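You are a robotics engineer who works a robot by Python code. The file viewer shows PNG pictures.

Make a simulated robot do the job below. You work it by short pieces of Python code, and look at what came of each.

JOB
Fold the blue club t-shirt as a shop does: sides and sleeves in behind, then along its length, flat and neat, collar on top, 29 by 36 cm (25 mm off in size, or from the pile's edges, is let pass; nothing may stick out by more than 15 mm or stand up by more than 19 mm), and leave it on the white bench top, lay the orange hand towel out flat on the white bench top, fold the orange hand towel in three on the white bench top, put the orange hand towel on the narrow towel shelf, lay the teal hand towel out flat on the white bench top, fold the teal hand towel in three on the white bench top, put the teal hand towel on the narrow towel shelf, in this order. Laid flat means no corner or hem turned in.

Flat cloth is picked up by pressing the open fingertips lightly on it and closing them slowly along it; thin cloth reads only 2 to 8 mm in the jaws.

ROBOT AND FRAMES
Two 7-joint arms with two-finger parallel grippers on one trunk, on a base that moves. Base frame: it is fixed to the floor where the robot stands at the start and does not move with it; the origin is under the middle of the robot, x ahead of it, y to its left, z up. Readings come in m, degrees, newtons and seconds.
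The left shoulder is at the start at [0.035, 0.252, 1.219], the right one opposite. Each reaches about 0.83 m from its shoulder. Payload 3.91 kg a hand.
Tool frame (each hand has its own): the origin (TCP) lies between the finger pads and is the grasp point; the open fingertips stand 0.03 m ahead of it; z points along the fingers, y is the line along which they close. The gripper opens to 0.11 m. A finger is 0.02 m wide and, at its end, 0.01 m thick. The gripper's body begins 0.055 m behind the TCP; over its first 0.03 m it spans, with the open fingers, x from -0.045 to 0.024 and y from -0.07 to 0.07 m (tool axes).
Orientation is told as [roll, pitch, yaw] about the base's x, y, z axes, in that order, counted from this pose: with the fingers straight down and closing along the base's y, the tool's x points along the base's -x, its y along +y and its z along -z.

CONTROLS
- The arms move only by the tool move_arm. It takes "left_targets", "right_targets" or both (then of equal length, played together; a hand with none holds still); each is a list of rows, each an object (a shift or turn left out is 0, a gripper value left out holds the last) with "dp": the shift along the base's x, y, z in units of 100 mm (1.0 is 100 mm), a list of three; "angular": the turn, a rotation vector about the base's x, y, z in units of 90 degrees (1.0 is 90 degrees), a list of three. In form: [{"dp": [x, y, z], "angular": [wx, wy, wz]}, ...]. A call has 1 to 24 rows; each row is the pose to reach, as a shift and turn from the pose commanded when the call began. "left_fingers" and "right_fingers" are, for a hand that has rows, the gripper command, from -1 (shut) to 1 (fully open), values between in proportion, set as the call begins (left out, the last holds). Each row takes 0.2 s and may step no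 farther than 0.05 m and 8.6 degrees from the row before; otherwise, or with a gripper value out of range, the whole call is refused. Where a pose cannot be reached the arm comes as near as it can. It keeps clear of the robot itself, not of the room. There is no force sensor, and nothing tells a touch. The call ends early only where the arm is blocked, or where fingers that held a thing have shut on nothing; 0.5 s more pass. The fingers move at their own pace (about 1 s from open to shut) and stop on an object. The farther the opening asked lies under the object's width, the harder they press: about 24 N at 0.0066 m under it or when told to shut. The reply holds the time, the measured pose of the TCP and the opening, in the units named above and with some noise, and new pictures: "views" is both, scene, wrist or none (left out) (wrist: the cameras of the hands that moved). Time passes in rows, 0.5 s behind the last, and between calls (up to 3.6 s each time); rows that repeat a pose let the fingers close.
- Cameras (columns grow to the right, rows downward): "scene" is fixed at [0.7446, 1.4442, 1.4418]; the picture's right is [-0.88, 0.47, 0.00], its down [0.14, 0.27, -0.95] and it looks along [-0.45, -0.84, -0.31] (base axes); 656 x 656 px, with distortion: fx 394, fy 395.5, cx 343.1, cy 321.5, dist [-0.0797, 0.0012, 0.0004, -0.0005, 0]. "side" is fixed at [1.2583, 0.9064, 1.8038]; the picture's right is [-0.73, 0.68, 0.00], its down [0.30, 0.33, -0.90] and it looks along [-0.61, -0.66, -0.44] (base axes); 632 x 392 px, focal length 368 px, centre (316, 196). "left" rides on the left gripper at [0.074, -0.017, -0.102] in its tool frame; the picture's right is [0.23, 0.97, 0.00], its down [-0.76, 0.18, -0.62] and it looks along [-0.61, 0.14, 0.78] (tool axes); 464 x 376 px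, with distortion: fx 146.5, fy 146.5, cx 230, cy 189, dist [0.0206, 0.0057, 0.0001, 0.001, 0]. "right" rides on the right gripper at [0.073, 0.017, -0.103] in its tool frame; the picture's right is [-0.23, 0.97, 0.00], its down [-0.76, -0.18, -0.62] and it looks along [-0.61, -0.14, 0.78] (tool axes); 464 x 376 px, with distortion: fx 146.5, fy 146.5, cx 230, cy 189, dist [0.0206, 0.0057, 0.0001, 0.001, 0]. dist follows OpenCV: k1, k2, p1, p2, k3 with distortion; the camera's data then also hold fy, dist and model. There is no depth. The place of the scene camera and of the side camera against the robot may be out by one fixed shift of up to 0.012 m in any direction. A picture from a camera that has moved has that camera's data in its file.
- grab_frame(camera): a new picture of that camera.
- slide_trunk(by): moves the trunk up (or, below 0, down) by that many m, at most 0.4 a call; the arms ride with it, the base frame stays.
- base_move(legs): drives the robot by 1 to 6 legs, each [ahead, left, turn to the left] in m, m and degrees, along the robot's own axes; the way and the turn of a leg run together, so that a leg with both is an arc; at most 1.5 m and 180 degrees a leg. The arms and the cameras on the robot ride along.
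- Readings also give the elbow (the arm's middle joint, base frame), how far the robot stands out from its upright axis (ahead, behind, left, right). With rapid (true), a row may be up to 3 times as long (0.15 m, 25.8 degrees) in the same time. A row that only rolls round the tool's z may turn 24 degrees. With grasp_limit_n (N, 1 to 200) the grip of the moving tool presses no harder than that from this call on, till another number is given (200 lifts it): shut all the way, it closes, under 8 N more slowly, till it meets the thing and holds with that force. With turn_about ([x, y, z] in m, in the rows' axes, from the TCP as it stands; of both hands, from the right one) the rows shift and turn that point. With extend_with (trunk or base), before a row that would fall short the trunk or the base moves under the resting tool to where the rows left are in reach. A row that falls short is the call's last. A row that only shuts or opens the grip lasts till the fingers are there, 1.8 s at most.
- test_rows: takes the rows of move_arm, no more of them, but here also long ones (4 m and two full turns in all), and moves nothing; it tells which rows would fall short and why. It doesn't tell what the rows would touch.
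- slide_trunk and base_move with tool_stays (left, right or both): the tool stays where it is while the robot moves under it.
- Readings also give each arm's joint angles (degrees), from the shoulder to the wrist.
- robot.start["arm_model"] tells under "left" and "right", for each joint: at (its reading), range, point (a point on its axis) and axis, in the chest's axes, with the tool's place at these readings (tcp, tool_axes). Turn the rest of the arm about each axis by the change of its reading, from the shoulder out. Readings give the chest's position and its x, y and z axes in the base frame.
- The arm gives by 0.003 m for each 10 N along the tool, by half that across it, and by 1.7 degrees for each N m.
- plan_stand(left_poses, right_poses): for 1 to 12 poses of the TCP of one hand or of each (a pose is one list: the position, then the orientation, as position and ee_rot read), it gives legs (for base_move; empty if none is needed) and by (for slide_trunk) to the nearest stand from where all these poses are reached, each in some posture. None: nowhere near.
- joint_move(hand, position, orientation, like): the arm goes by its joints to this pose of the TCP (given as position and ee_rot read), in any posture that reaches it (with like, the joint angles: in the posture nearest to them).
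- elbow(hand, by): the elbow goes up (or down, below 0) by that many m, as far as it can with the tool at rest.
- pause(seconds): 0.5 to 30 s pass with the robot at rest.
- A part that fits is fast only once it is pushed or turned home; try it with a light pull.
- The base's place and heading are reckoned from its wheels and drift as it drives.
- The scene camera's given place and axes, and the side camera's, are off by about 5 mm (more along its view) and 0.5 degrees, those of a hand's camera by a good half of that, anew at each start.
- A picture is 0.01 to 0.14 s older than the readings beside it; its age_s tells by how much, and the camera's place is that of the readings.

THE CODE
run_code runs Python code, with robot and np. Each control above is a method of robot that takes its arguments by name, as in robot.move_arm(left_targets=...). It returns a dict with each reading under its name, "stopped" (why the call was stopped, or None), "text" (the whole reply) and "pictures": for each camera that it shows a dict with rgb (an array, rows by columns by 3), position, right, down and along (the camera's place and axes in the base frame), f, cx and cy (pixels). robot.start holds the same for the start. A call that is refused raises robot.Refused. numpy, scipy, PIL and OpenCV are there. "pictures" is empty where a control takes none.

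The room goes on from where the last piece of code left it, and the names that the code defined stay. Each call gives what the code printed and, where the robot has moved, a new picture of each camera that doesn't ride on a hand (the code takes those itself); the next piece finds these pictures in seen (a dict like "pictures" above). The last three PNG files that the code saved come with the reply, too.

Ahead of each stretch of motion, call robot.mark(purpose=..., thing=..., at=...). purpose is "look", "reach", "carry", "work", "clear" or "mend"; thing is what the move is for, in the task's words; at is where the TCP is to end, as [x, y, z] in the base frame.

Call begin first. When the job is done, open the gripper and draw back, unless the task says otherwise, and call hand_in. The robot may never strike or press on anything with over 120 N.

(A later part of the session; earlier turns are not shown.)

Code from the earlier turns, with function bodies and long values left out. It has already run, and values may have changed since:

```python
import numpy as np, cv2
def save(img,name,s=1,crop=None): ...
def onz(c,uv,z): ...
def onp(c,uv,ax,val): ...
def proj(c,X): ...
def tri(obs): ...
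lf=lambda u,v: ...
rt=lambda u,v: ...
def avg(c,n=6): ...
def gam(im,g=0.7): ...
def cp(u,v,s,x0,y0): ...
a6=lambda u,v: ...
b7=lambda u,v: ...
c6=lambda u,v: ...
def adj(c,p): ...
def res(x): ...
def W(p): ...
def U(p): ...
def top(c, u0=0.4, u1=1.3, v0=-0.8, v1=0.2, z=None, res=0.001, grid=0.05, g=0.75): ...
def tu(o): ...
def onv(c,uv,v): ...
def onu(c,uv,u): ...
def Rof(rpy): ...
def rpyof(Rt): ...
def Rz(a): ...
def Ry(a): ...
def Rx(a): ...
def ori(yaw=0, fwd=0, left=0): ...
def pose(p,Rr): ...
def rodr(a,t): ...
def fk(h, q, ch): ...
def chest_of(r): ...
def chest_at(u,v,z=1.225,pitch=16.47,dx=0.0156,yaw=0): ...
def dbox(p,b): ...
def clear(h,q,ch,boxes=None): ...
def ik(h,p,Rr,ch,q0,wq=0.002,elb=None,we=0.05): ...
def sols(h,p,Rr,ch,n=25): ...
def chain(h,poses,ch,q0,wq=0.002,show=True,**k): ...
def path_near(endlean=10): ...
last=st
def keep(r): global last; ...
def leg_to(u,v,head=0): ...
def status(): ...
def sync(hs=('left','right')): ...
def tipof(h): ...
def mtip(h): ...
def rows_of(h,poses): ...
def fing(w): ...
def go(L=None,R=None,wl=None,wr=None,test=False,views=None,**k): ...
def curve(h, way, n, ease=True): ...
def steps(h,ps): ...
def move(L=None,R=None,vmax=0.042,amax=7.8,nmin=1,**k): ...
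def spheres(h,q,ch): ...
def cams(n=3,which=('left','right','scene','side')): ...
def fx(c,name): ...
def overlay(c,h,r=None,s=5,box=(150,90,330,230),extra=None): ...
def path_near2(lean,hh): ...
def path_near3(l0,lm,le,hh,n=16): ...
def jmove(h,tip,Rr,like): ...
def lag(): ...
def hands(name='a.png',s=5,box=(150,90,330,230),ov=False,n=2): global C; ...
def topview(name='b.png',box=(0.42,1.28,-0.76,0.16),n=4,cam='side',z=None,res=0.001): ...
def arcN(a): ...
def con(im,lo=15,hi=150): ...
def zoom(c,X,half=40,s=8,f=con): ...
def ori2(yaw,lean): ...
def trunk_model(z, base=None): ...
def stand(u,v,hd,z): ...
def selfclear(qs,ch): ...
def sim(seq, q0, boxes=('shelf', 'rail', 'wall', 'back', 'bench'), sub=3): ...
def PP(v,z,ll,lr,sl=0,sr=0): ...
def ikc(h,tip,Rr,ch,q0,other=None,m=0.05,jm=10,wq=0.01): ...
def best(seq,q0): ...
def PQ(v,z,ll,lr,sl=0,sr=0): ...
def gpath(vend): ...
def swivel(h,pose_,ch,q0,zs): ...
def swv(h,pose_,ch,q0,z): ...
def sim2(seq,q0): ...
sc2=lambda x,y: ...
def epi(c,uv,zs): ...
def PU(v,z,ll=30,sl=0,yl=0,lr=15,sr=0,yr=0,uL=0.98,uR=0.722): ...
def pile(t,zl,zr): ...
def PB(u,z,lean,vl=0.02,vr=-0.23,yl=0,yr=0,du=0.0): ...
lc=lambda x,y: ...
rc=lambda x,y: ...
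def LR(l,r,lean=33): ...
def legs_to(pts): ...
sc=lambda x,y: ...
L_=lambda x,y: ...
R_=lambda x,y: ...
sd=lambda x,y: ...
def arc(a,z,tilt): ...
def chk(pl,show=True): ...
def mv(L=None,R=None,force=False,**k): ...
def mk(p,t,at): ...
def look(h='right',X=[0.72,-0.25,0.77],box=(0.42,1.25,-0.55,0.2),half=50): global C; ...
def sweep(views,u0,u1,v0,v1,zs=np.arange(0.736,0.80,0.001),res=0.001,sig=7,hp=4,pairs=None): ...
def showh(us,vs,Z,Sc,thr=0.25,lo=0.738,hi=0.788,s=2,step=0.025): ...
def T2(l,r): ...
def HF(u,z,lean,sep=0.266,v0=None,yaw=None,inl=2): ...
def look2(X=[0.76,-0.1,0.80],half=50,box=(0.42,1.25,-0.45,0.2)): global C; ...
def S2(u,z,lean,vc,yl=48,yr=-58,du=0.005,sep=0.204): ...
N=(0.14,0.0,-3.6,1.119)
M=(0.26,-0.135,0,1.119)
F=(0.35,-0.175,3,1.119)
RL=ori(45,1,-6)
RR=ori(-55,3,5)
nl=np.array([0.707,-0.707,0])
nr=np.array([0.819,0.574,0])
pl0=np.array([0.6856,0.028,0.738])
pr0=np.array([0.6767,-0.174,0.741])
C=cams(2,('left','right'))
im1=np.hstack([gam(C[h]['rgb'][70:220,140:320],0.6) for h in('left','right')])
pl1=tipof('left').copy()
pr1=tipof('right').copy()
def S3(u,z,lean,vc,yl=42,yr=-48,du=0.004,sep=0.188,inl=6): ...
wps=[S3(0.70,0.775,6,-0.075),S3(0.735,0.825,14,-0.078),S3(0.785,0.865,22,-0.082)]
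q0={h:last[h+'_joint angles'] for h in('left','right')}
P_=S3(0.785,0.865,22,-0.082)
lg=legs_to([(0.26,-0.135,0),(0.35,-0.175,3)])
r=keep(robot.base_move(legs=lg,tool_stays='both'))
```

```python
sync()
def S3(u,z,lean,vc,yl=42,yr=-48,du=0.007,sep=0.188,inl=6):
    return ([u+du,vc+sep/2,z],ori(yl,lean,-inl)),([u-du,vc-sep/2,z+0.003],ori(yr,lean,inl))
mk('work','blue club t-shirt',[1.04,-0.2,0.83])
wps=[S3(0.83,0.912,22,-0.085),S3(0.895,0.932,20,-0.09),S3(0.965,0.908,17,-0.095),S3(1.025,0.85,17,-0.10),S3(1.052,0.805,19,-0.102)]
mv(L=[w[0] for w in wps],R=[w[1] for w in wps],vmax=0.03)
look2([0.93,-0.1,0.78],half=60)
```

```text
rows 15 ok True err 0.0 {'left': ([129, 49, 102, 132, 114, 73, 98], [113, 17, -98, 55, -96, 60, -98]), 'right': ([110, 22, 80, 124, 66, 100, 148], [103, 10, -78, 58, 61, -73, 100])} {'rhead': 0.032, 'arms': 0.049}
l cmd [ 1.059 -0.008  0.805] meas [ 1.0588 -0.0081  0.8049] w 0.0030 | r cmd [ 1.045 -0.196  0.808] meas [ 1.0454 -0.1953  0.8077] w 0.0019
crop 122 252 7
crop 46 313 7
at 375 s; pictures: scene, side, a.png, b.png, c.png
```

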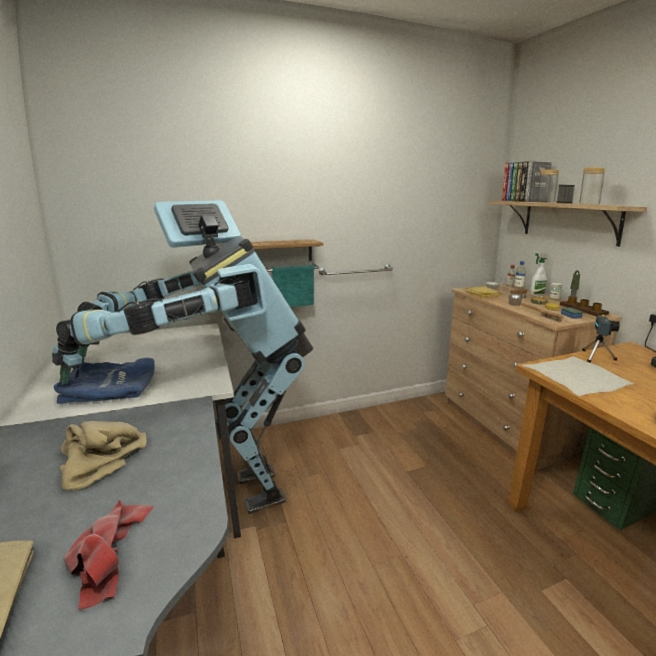

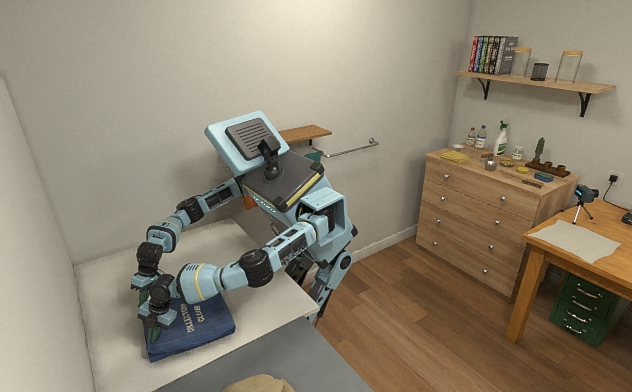

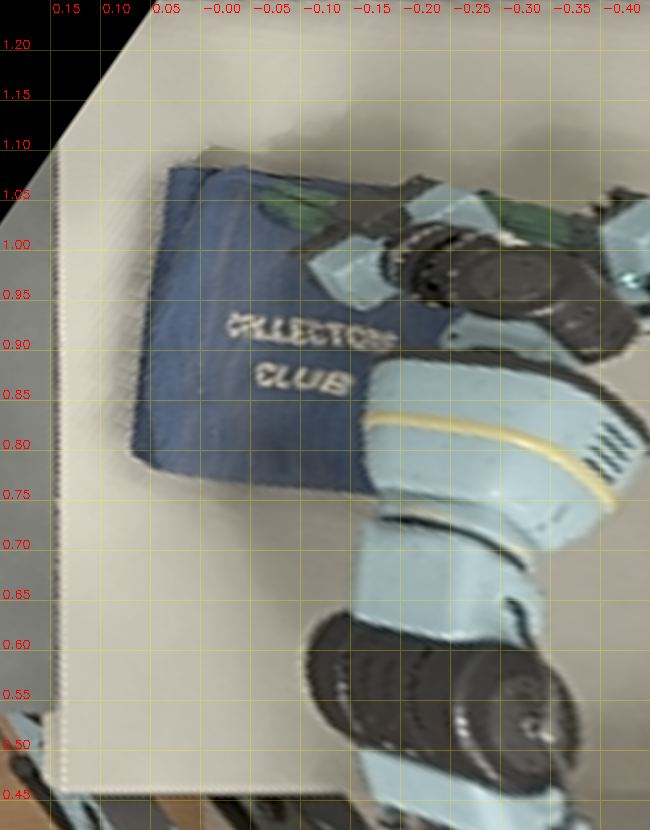

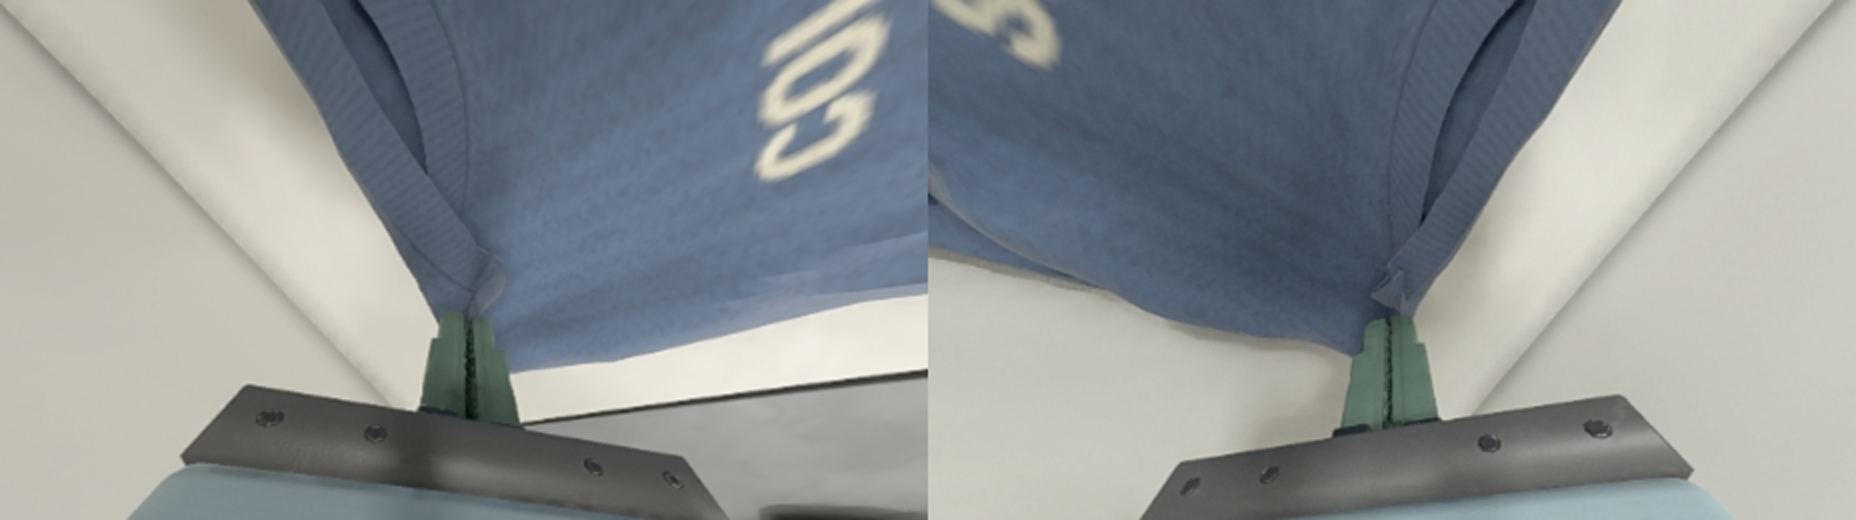

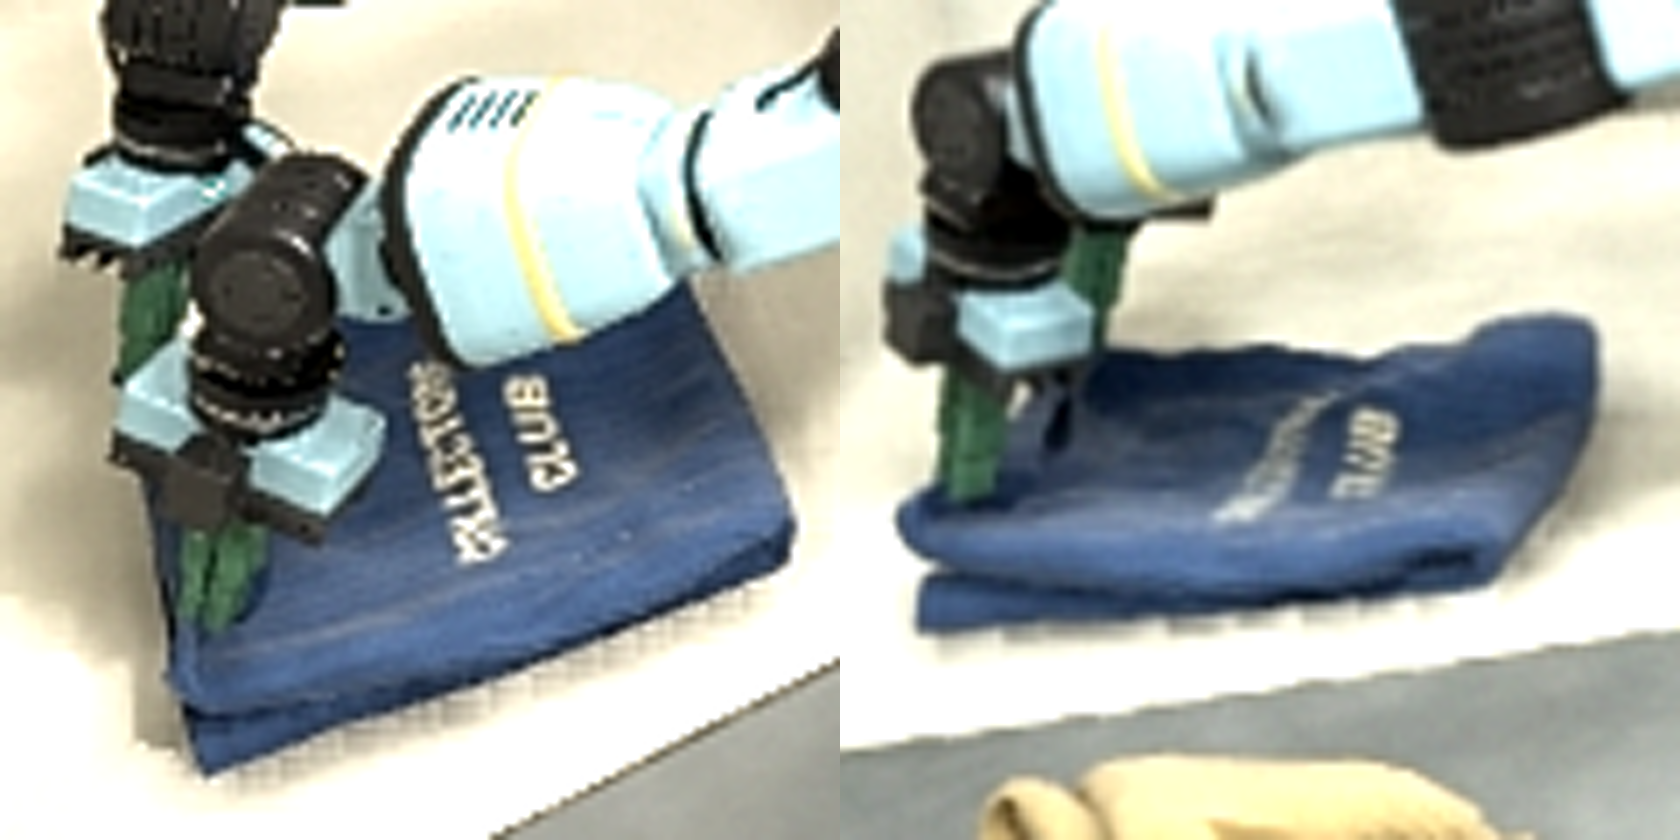

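```python
wps=[S3(1.04,0.778,16,-0.101,yl=50,yr=-56,sep=0.192),S3(1.036,0.764,15,-0.101,yl=54,yr=-60,sep=0.194)]
mv(L=[w[0] for w in wps],R=[w[1] for w in wps],vmax=0.02)
look2([0.93,-0.1,0.78],half=60)
```

```text
rows 3 ok True err 0.0 {'left': ([112, 17, 98, 55, 96, 61, 95], [110, 16, -98, 53, -95, 60, -89]), 'right': ([102, 10, 77, 58, 61, 74, 110], [99, 9, -76, 56, 61, -73, 110])} {'arms': 0.039}
l cmd [ 1.043 -0.004  0.764] meas [ 1.0432 -0.004   0.7636] w 0.0030 | r cmd [ 1.029 -0.198  0.767] meas [ 1.0296 -0.1977  0.767 ] w 0.0019
crop 122 252 7
crop 46 313 7
at 376 s; pictures: scene, side, a.png, b.png, c.png
```

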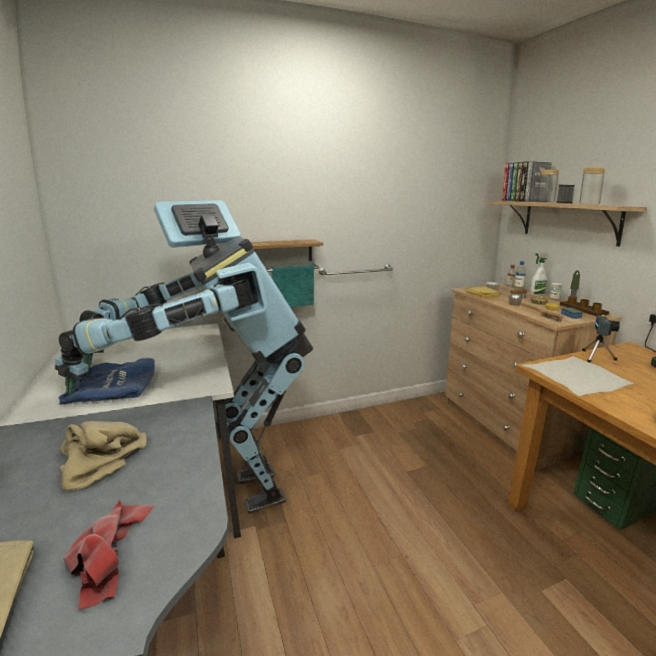

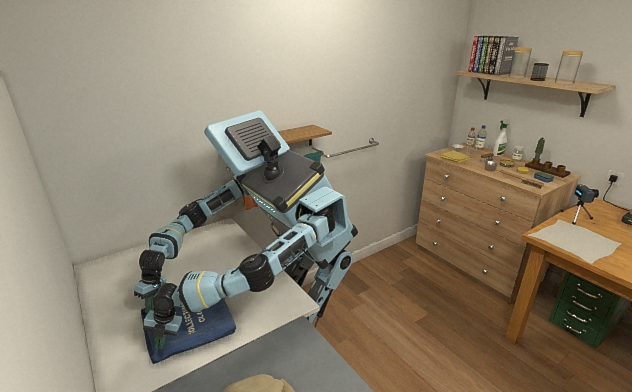

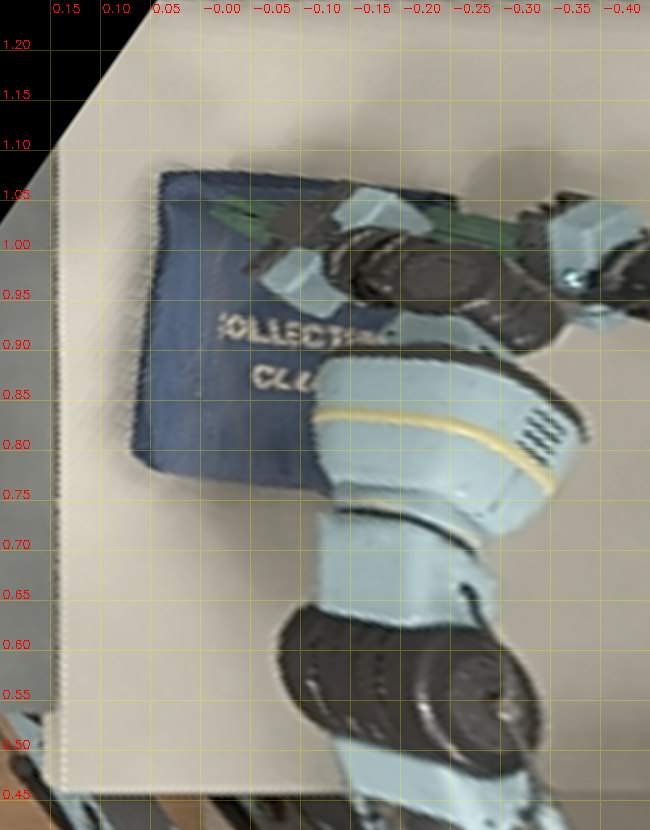

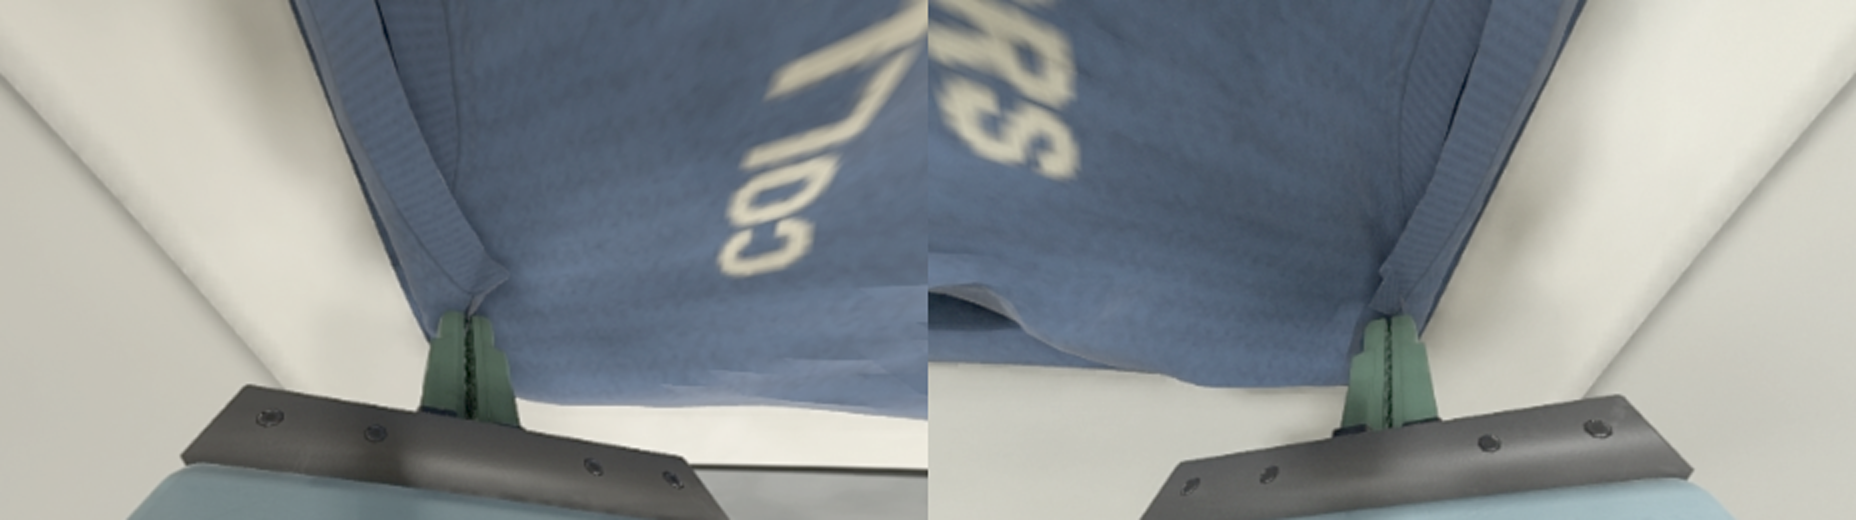

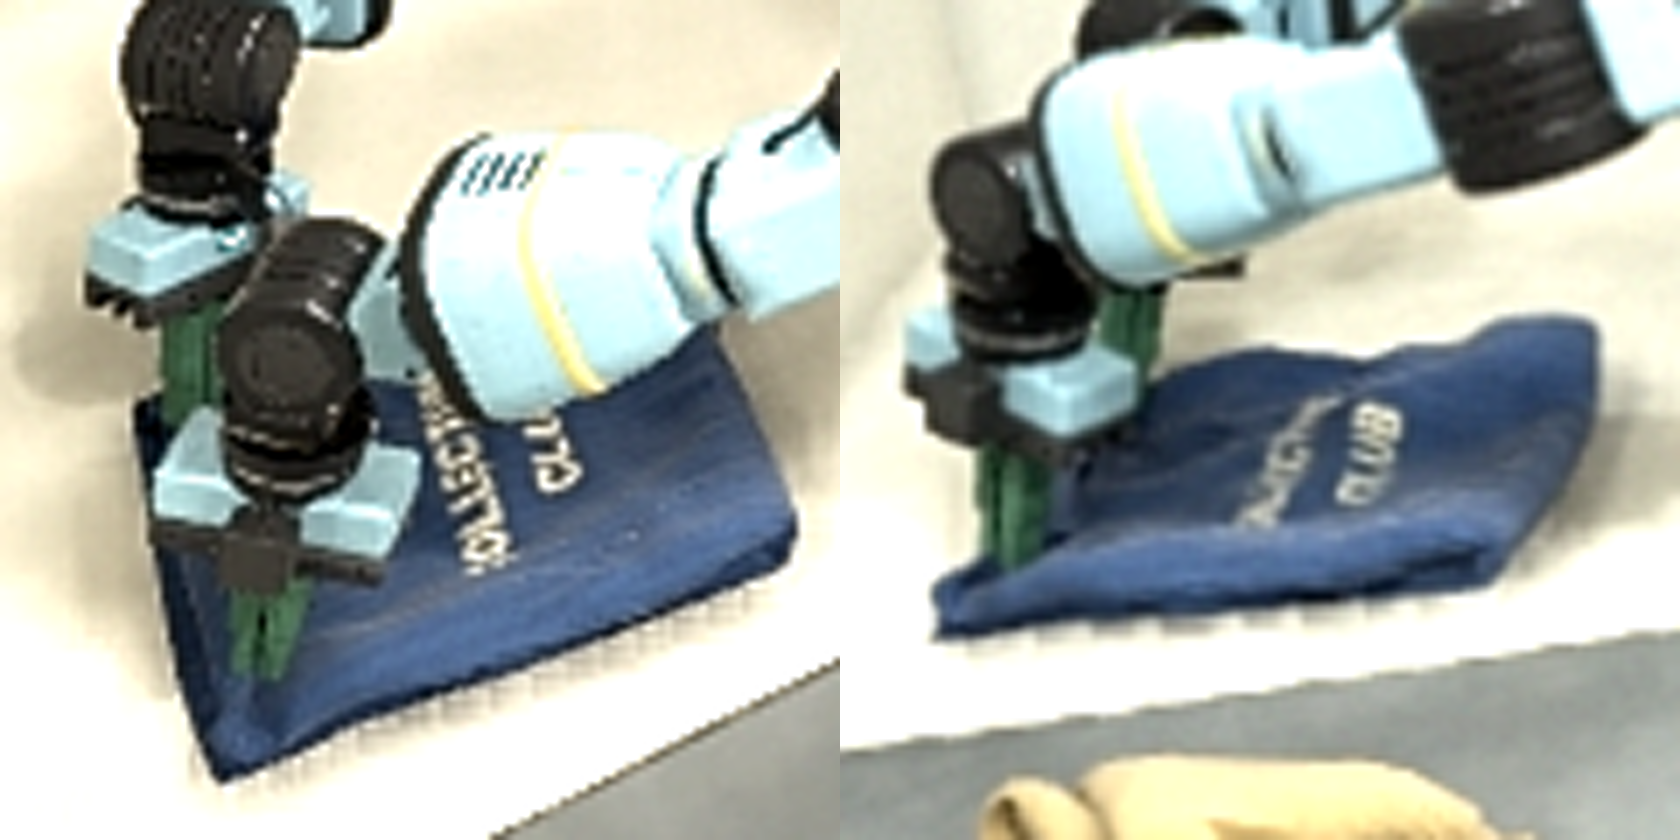

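```python
wps=[S3(1.063,0.762,17,-0.103,yl=58,yr=-64,sep=0.196)]
mv(L=[w[0] for w in wps],R=[w[1] for w in wps],vmax=0.01)
look2([0.93,-0.1,0.78],half=60)
```

```text
rows 4 ok True err 0.0 {'left': ([109, 15, 97, 51, 95, 60, 91], [108, 11, -96, 42, -94, 59, -91]), 'right': ([100, 8, 75, 54, 60, 73, 110], [100, 6, -75, 47, 59, -70, 109])} {'arms': 0.035}
l cmd [ 1.07  -0.005  0.762] meas [ 1.0708 -0.005   0.7624] w 0.0030 | r cmd [ 1.056 -0.201  0.765] meas [ 1.0564 -0.2009  0.7648] w 0.0019
crop 122 252 7
crop 46 313 7
at 378 s; pictures: scene, side, a.png, b.png, c.png
```

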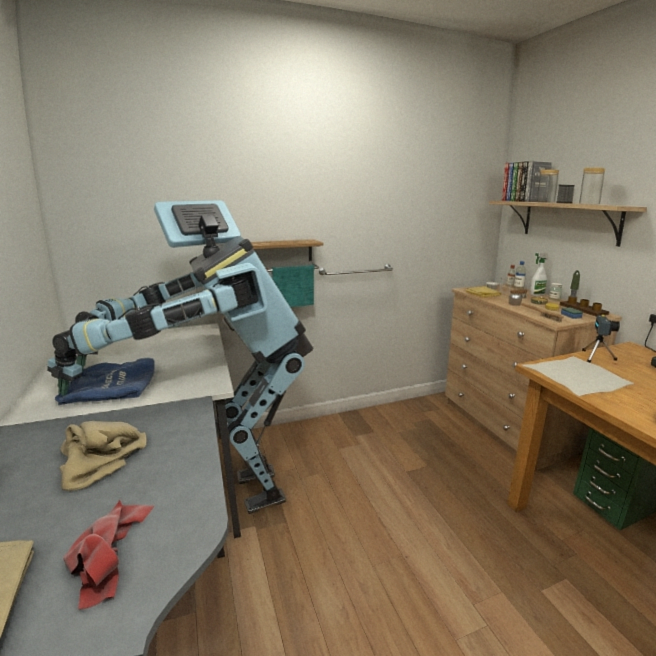

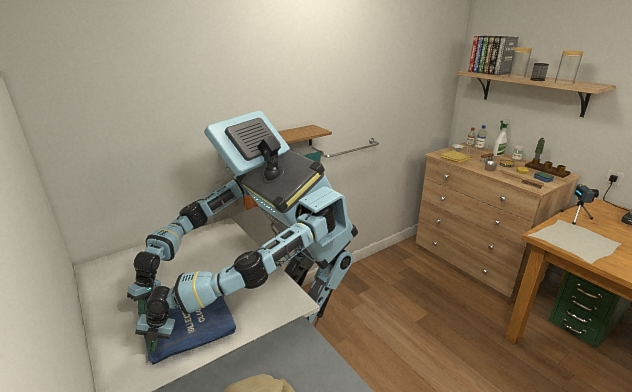

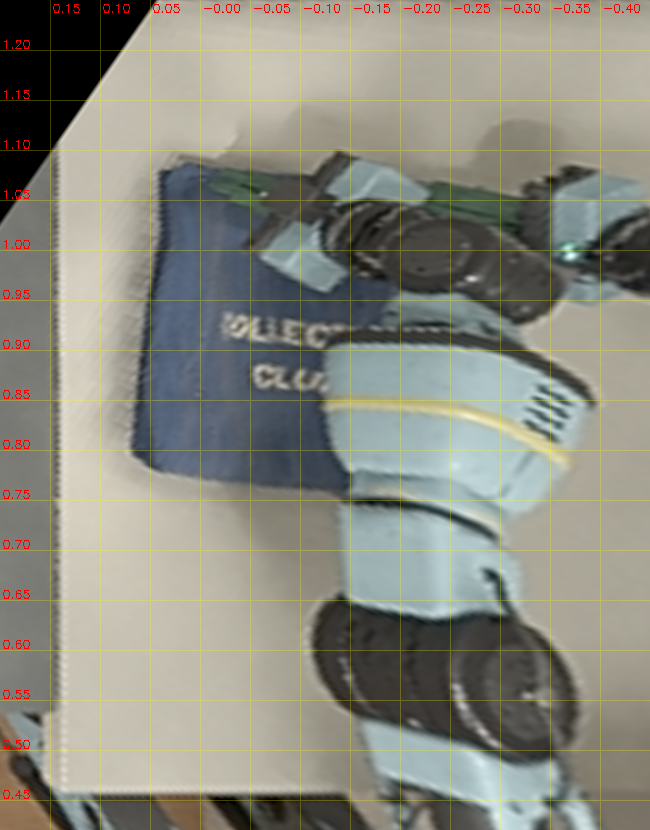

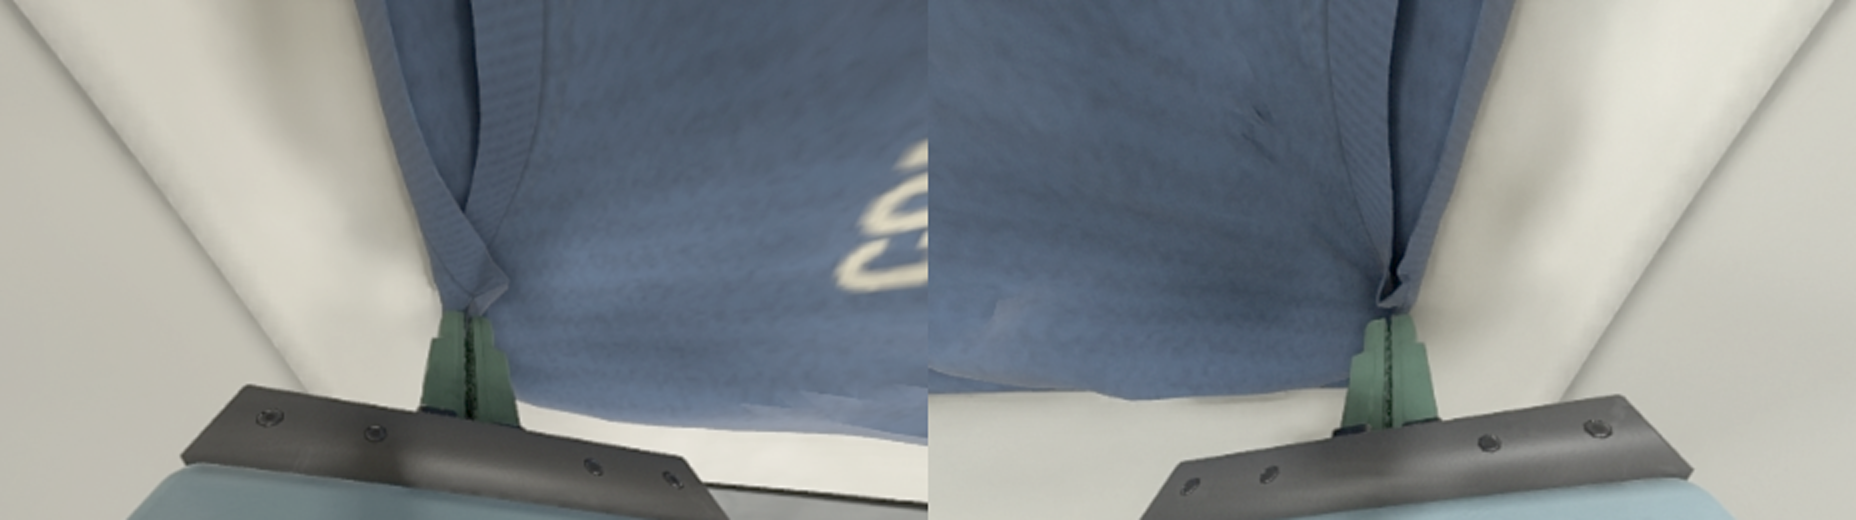

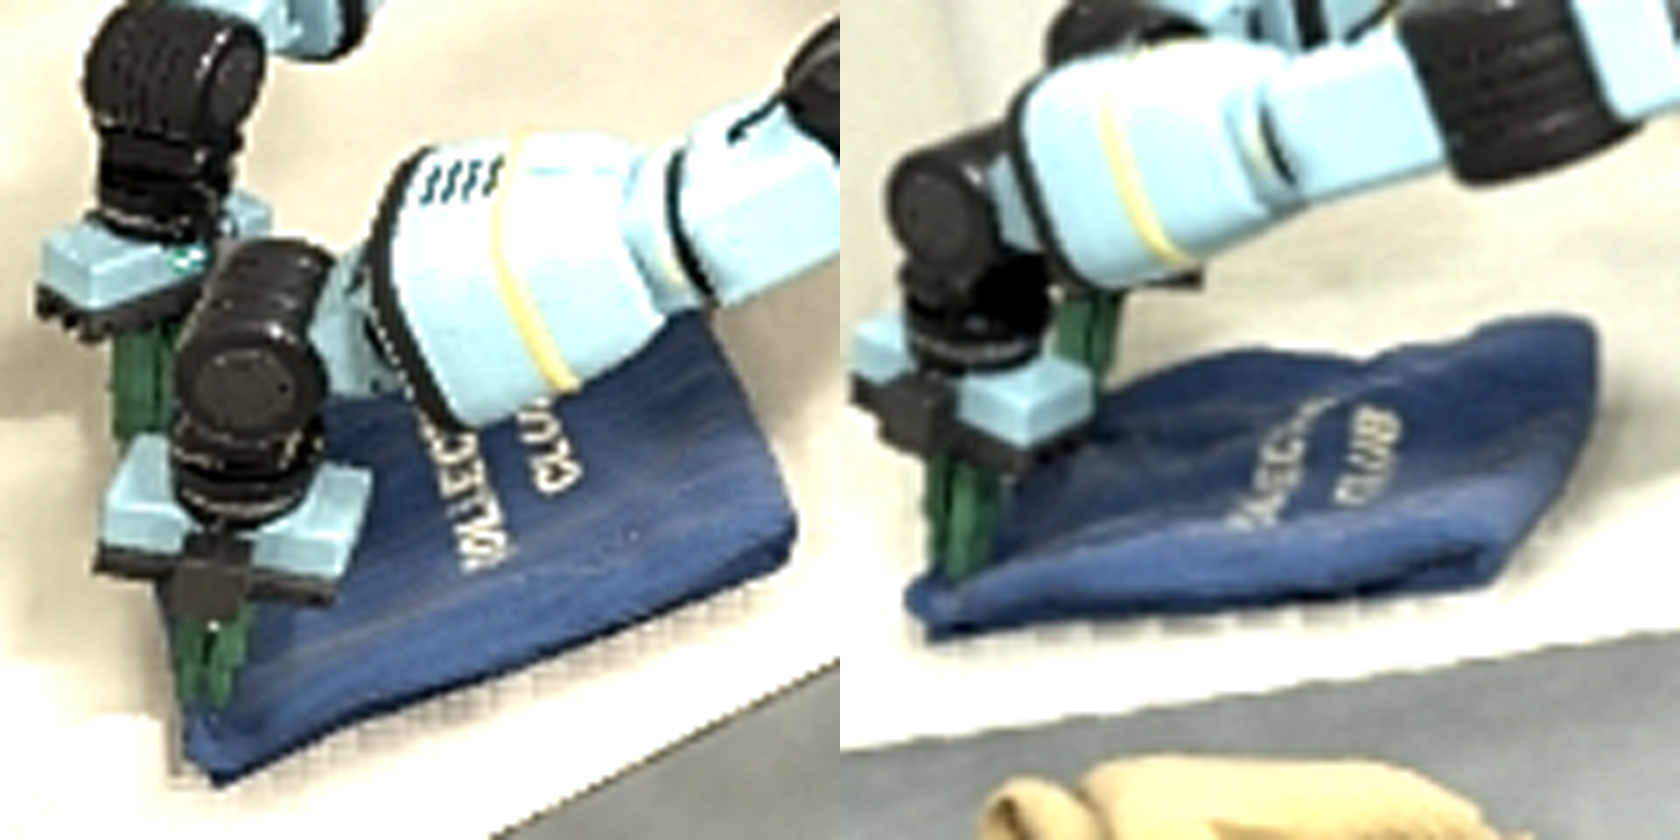

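```python
wps=[S3(1.083,0.759,19,-0.1045,yl=58,yr=-64,sep=0.196)]
mv(L=[w[0] for w in wps],R=[w[1] for w in wps],vmax=0.008)
look2([0.93,-0.1,0.78],half=60)
```

```text
rows 3 ok True err 0.0 {'left': ([108, 10, 96, 39, 94, 58, 97], [107, 6, -95, 31, -93, 57, -97]), 'right': ([101, 5, 76, 45, 61, 68, 108], [101, 3, -76, 39, 60, -66, 105])} {'arms': 0.034}
l cmd [ 1.09   -0.0065  0.759 ] meas [ 1.0901 -0.0065  0.7587] w 0.0030 | r cmd [ 1.076  -0.2025  0.762 ] meas [ 1.0763 -0.2023  0.7621] w 0.0019
crop 122 252 7
crop 46 313 7
at 379 s; pictures: scene, side, a.png, b.png, c.png
```

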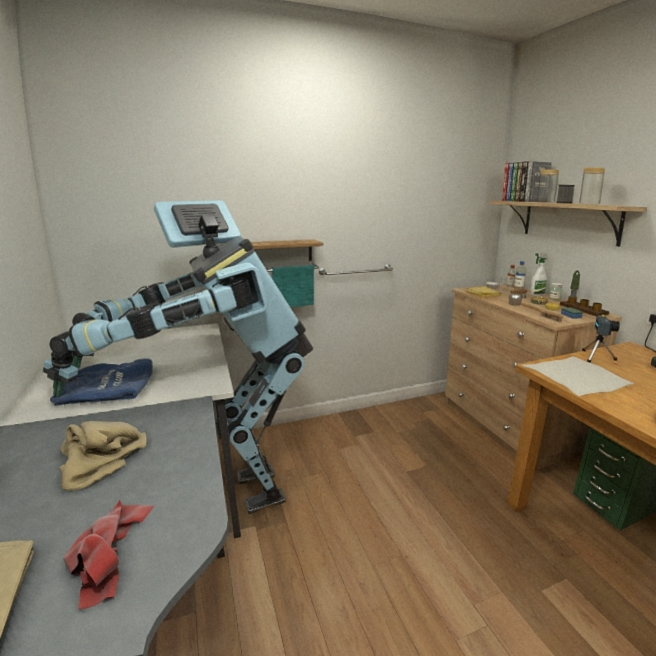

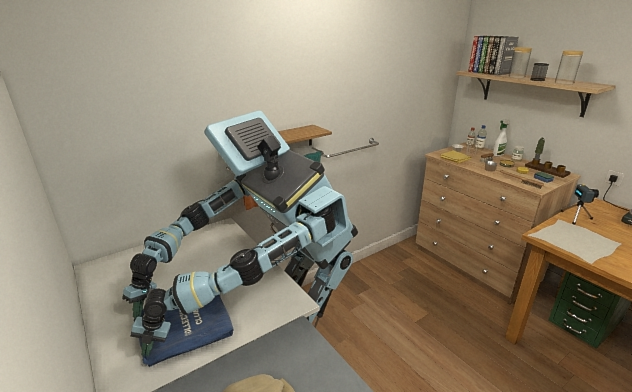

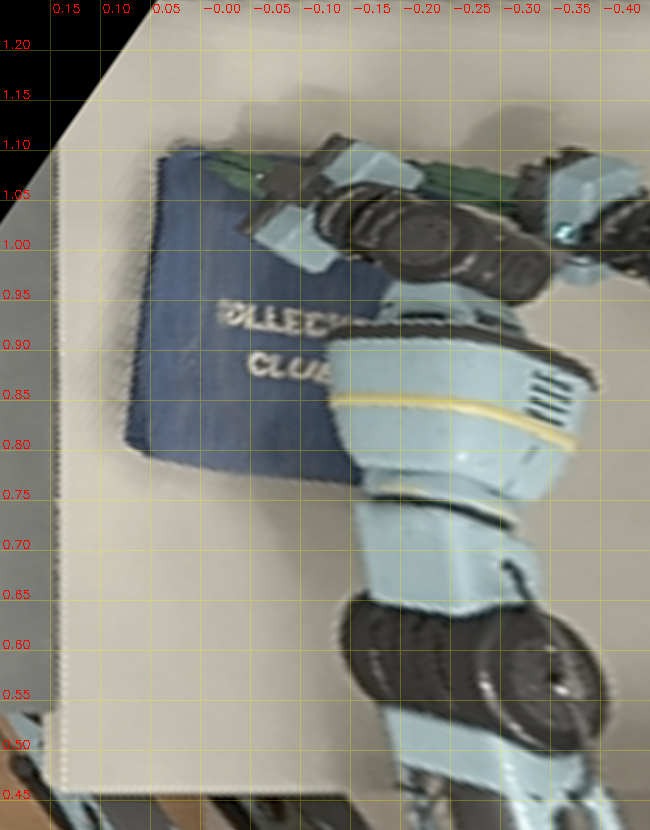

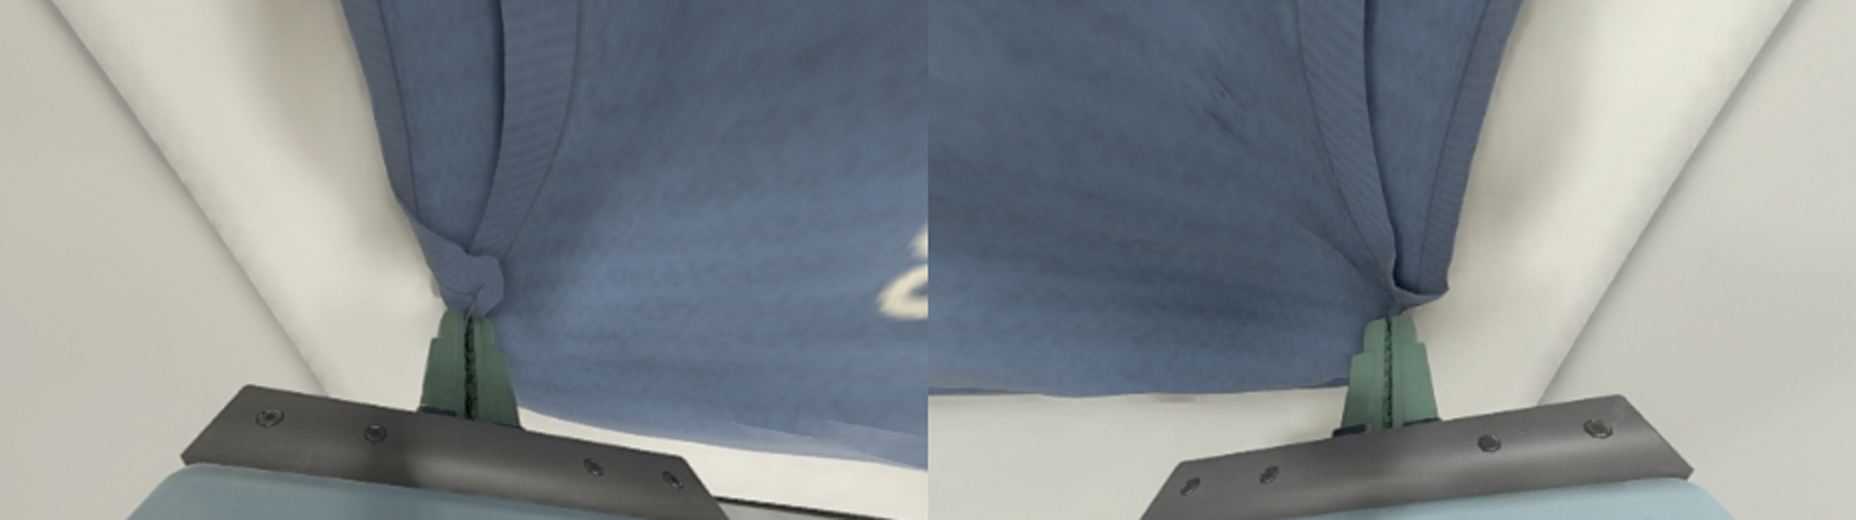

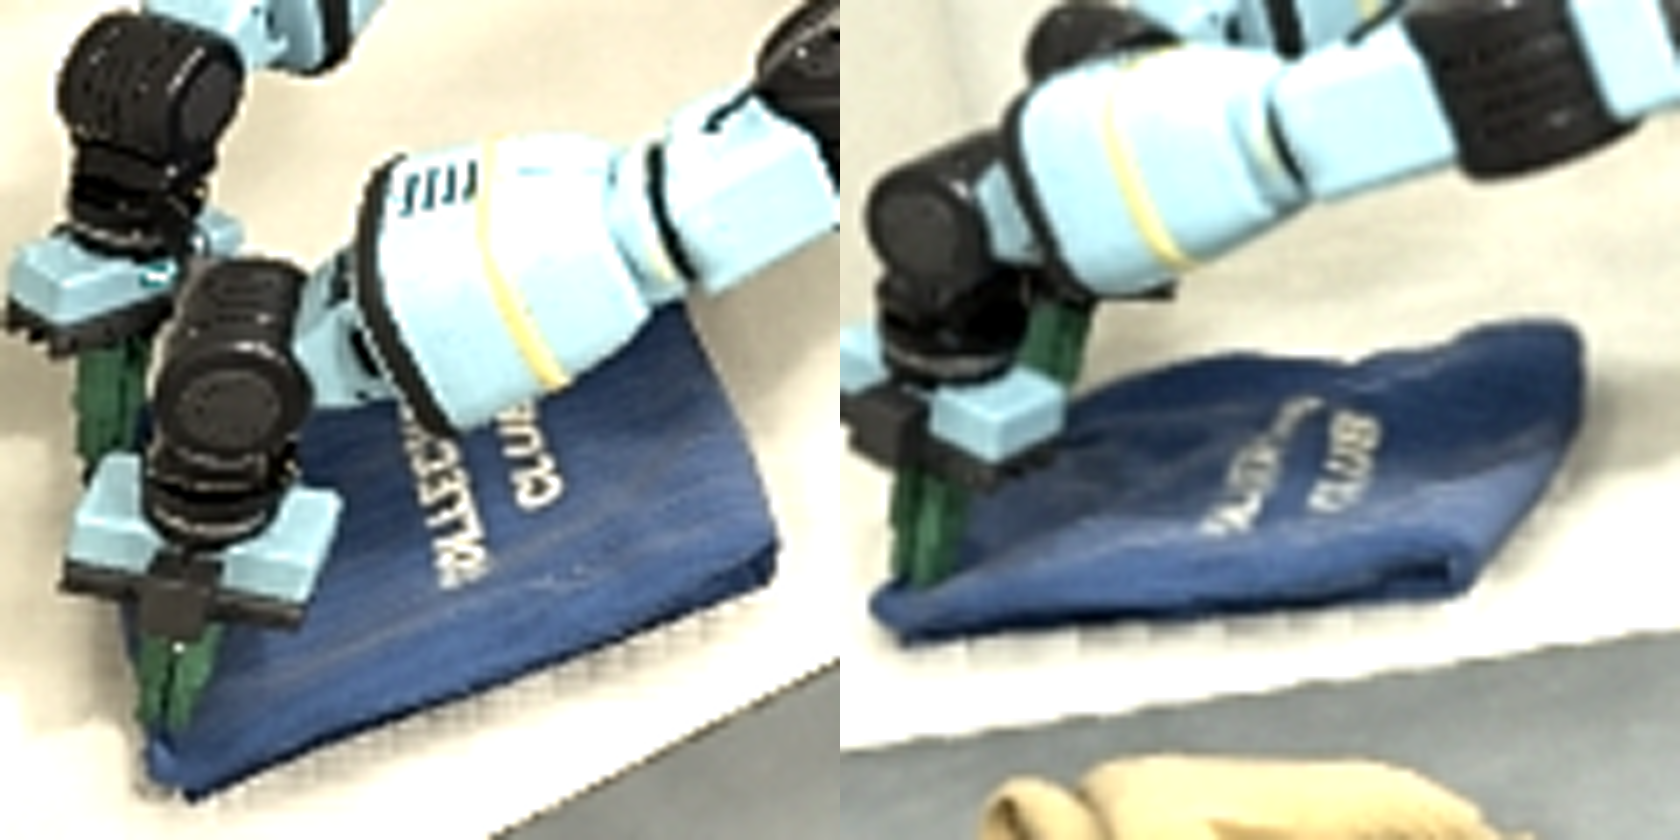

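```python
mk('clear','blue club t-shirt',[0.95,-0.27,0.90])
a=S3(1.086,0.760,20,-0.1045,yl=58,yr=-64,sep=0.196); b=S3(1.095,0.762,22,-0.105,yl=58,yr=-64,sep=0.196); c=S3(1.108,0.768,25,-0.106,yl=58,yr=-64,sep=0.196); d=S3(1.118,0.79,28,-0.106,yl=56,yr=-62,sep=0.2)
pl={'left':[a[0],b[0],c[0],d[0]],'right':[a[1],b[1],c[1],d[1]]}
if chk(pl): go(pl['left'],pl['right'],wl=0.02,wr=0.02)
wps=[S3(1.09,0.835,26,-0.104,yl=40,yr=-45,sep=0.23,inl=3),S3(1.02,0.87,22,-0.10,yl=5,yr=-10,sep=0.26,inl=0)]
mv(L=[w[0] for w in wps],R=[w[1] for w in wps])
look2([0.93,-0.1,0.78],half=60); VA=C
save(np.hstack([top(C['left'],0.84,1.18,-0.28,0.12,z=0.758,res=0.0005,g=0.55),top(C['right'],0.84,1.18,-0.28,0.12,z=0.758,res=0.0005,g=0.55)]),'a.png')
```

```text
rows 4 ok True err 0.0 {'left': ([109, 6, 96, 31, 97, 56, 98], [109, 6, -96, 31, -97, 50, -96]), 'right': ([103, 3, 77, 40, 59, 65, 106], [103, 3, -77, 40, 56, -60, 106])} {'arms': 0.033}
rows 9 ok True err 0.0 {'left': ([123, 27, 103, 75, 100, 65, 125], [123, 27, -103, 75, -100, 65, -125]), 'right': ([111, 19, 83, 77, 63, 82, 104], [111, 19, -83, 77, 63, -82, 72])} {'arms': 0.049}
l cmd [1.027 0.03  0.87 ] meas [1.0273 0.03   0.8694] w 0.0200 | r cmd [ 1.013 -0.23   0.873] meas [ 1.0142 -0.2298  0.873 ] w 0.0200
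crop 122 252 7
crop 46 313 7
at 383 s; pictures: scene, side, b.png, c.png, a.png
```

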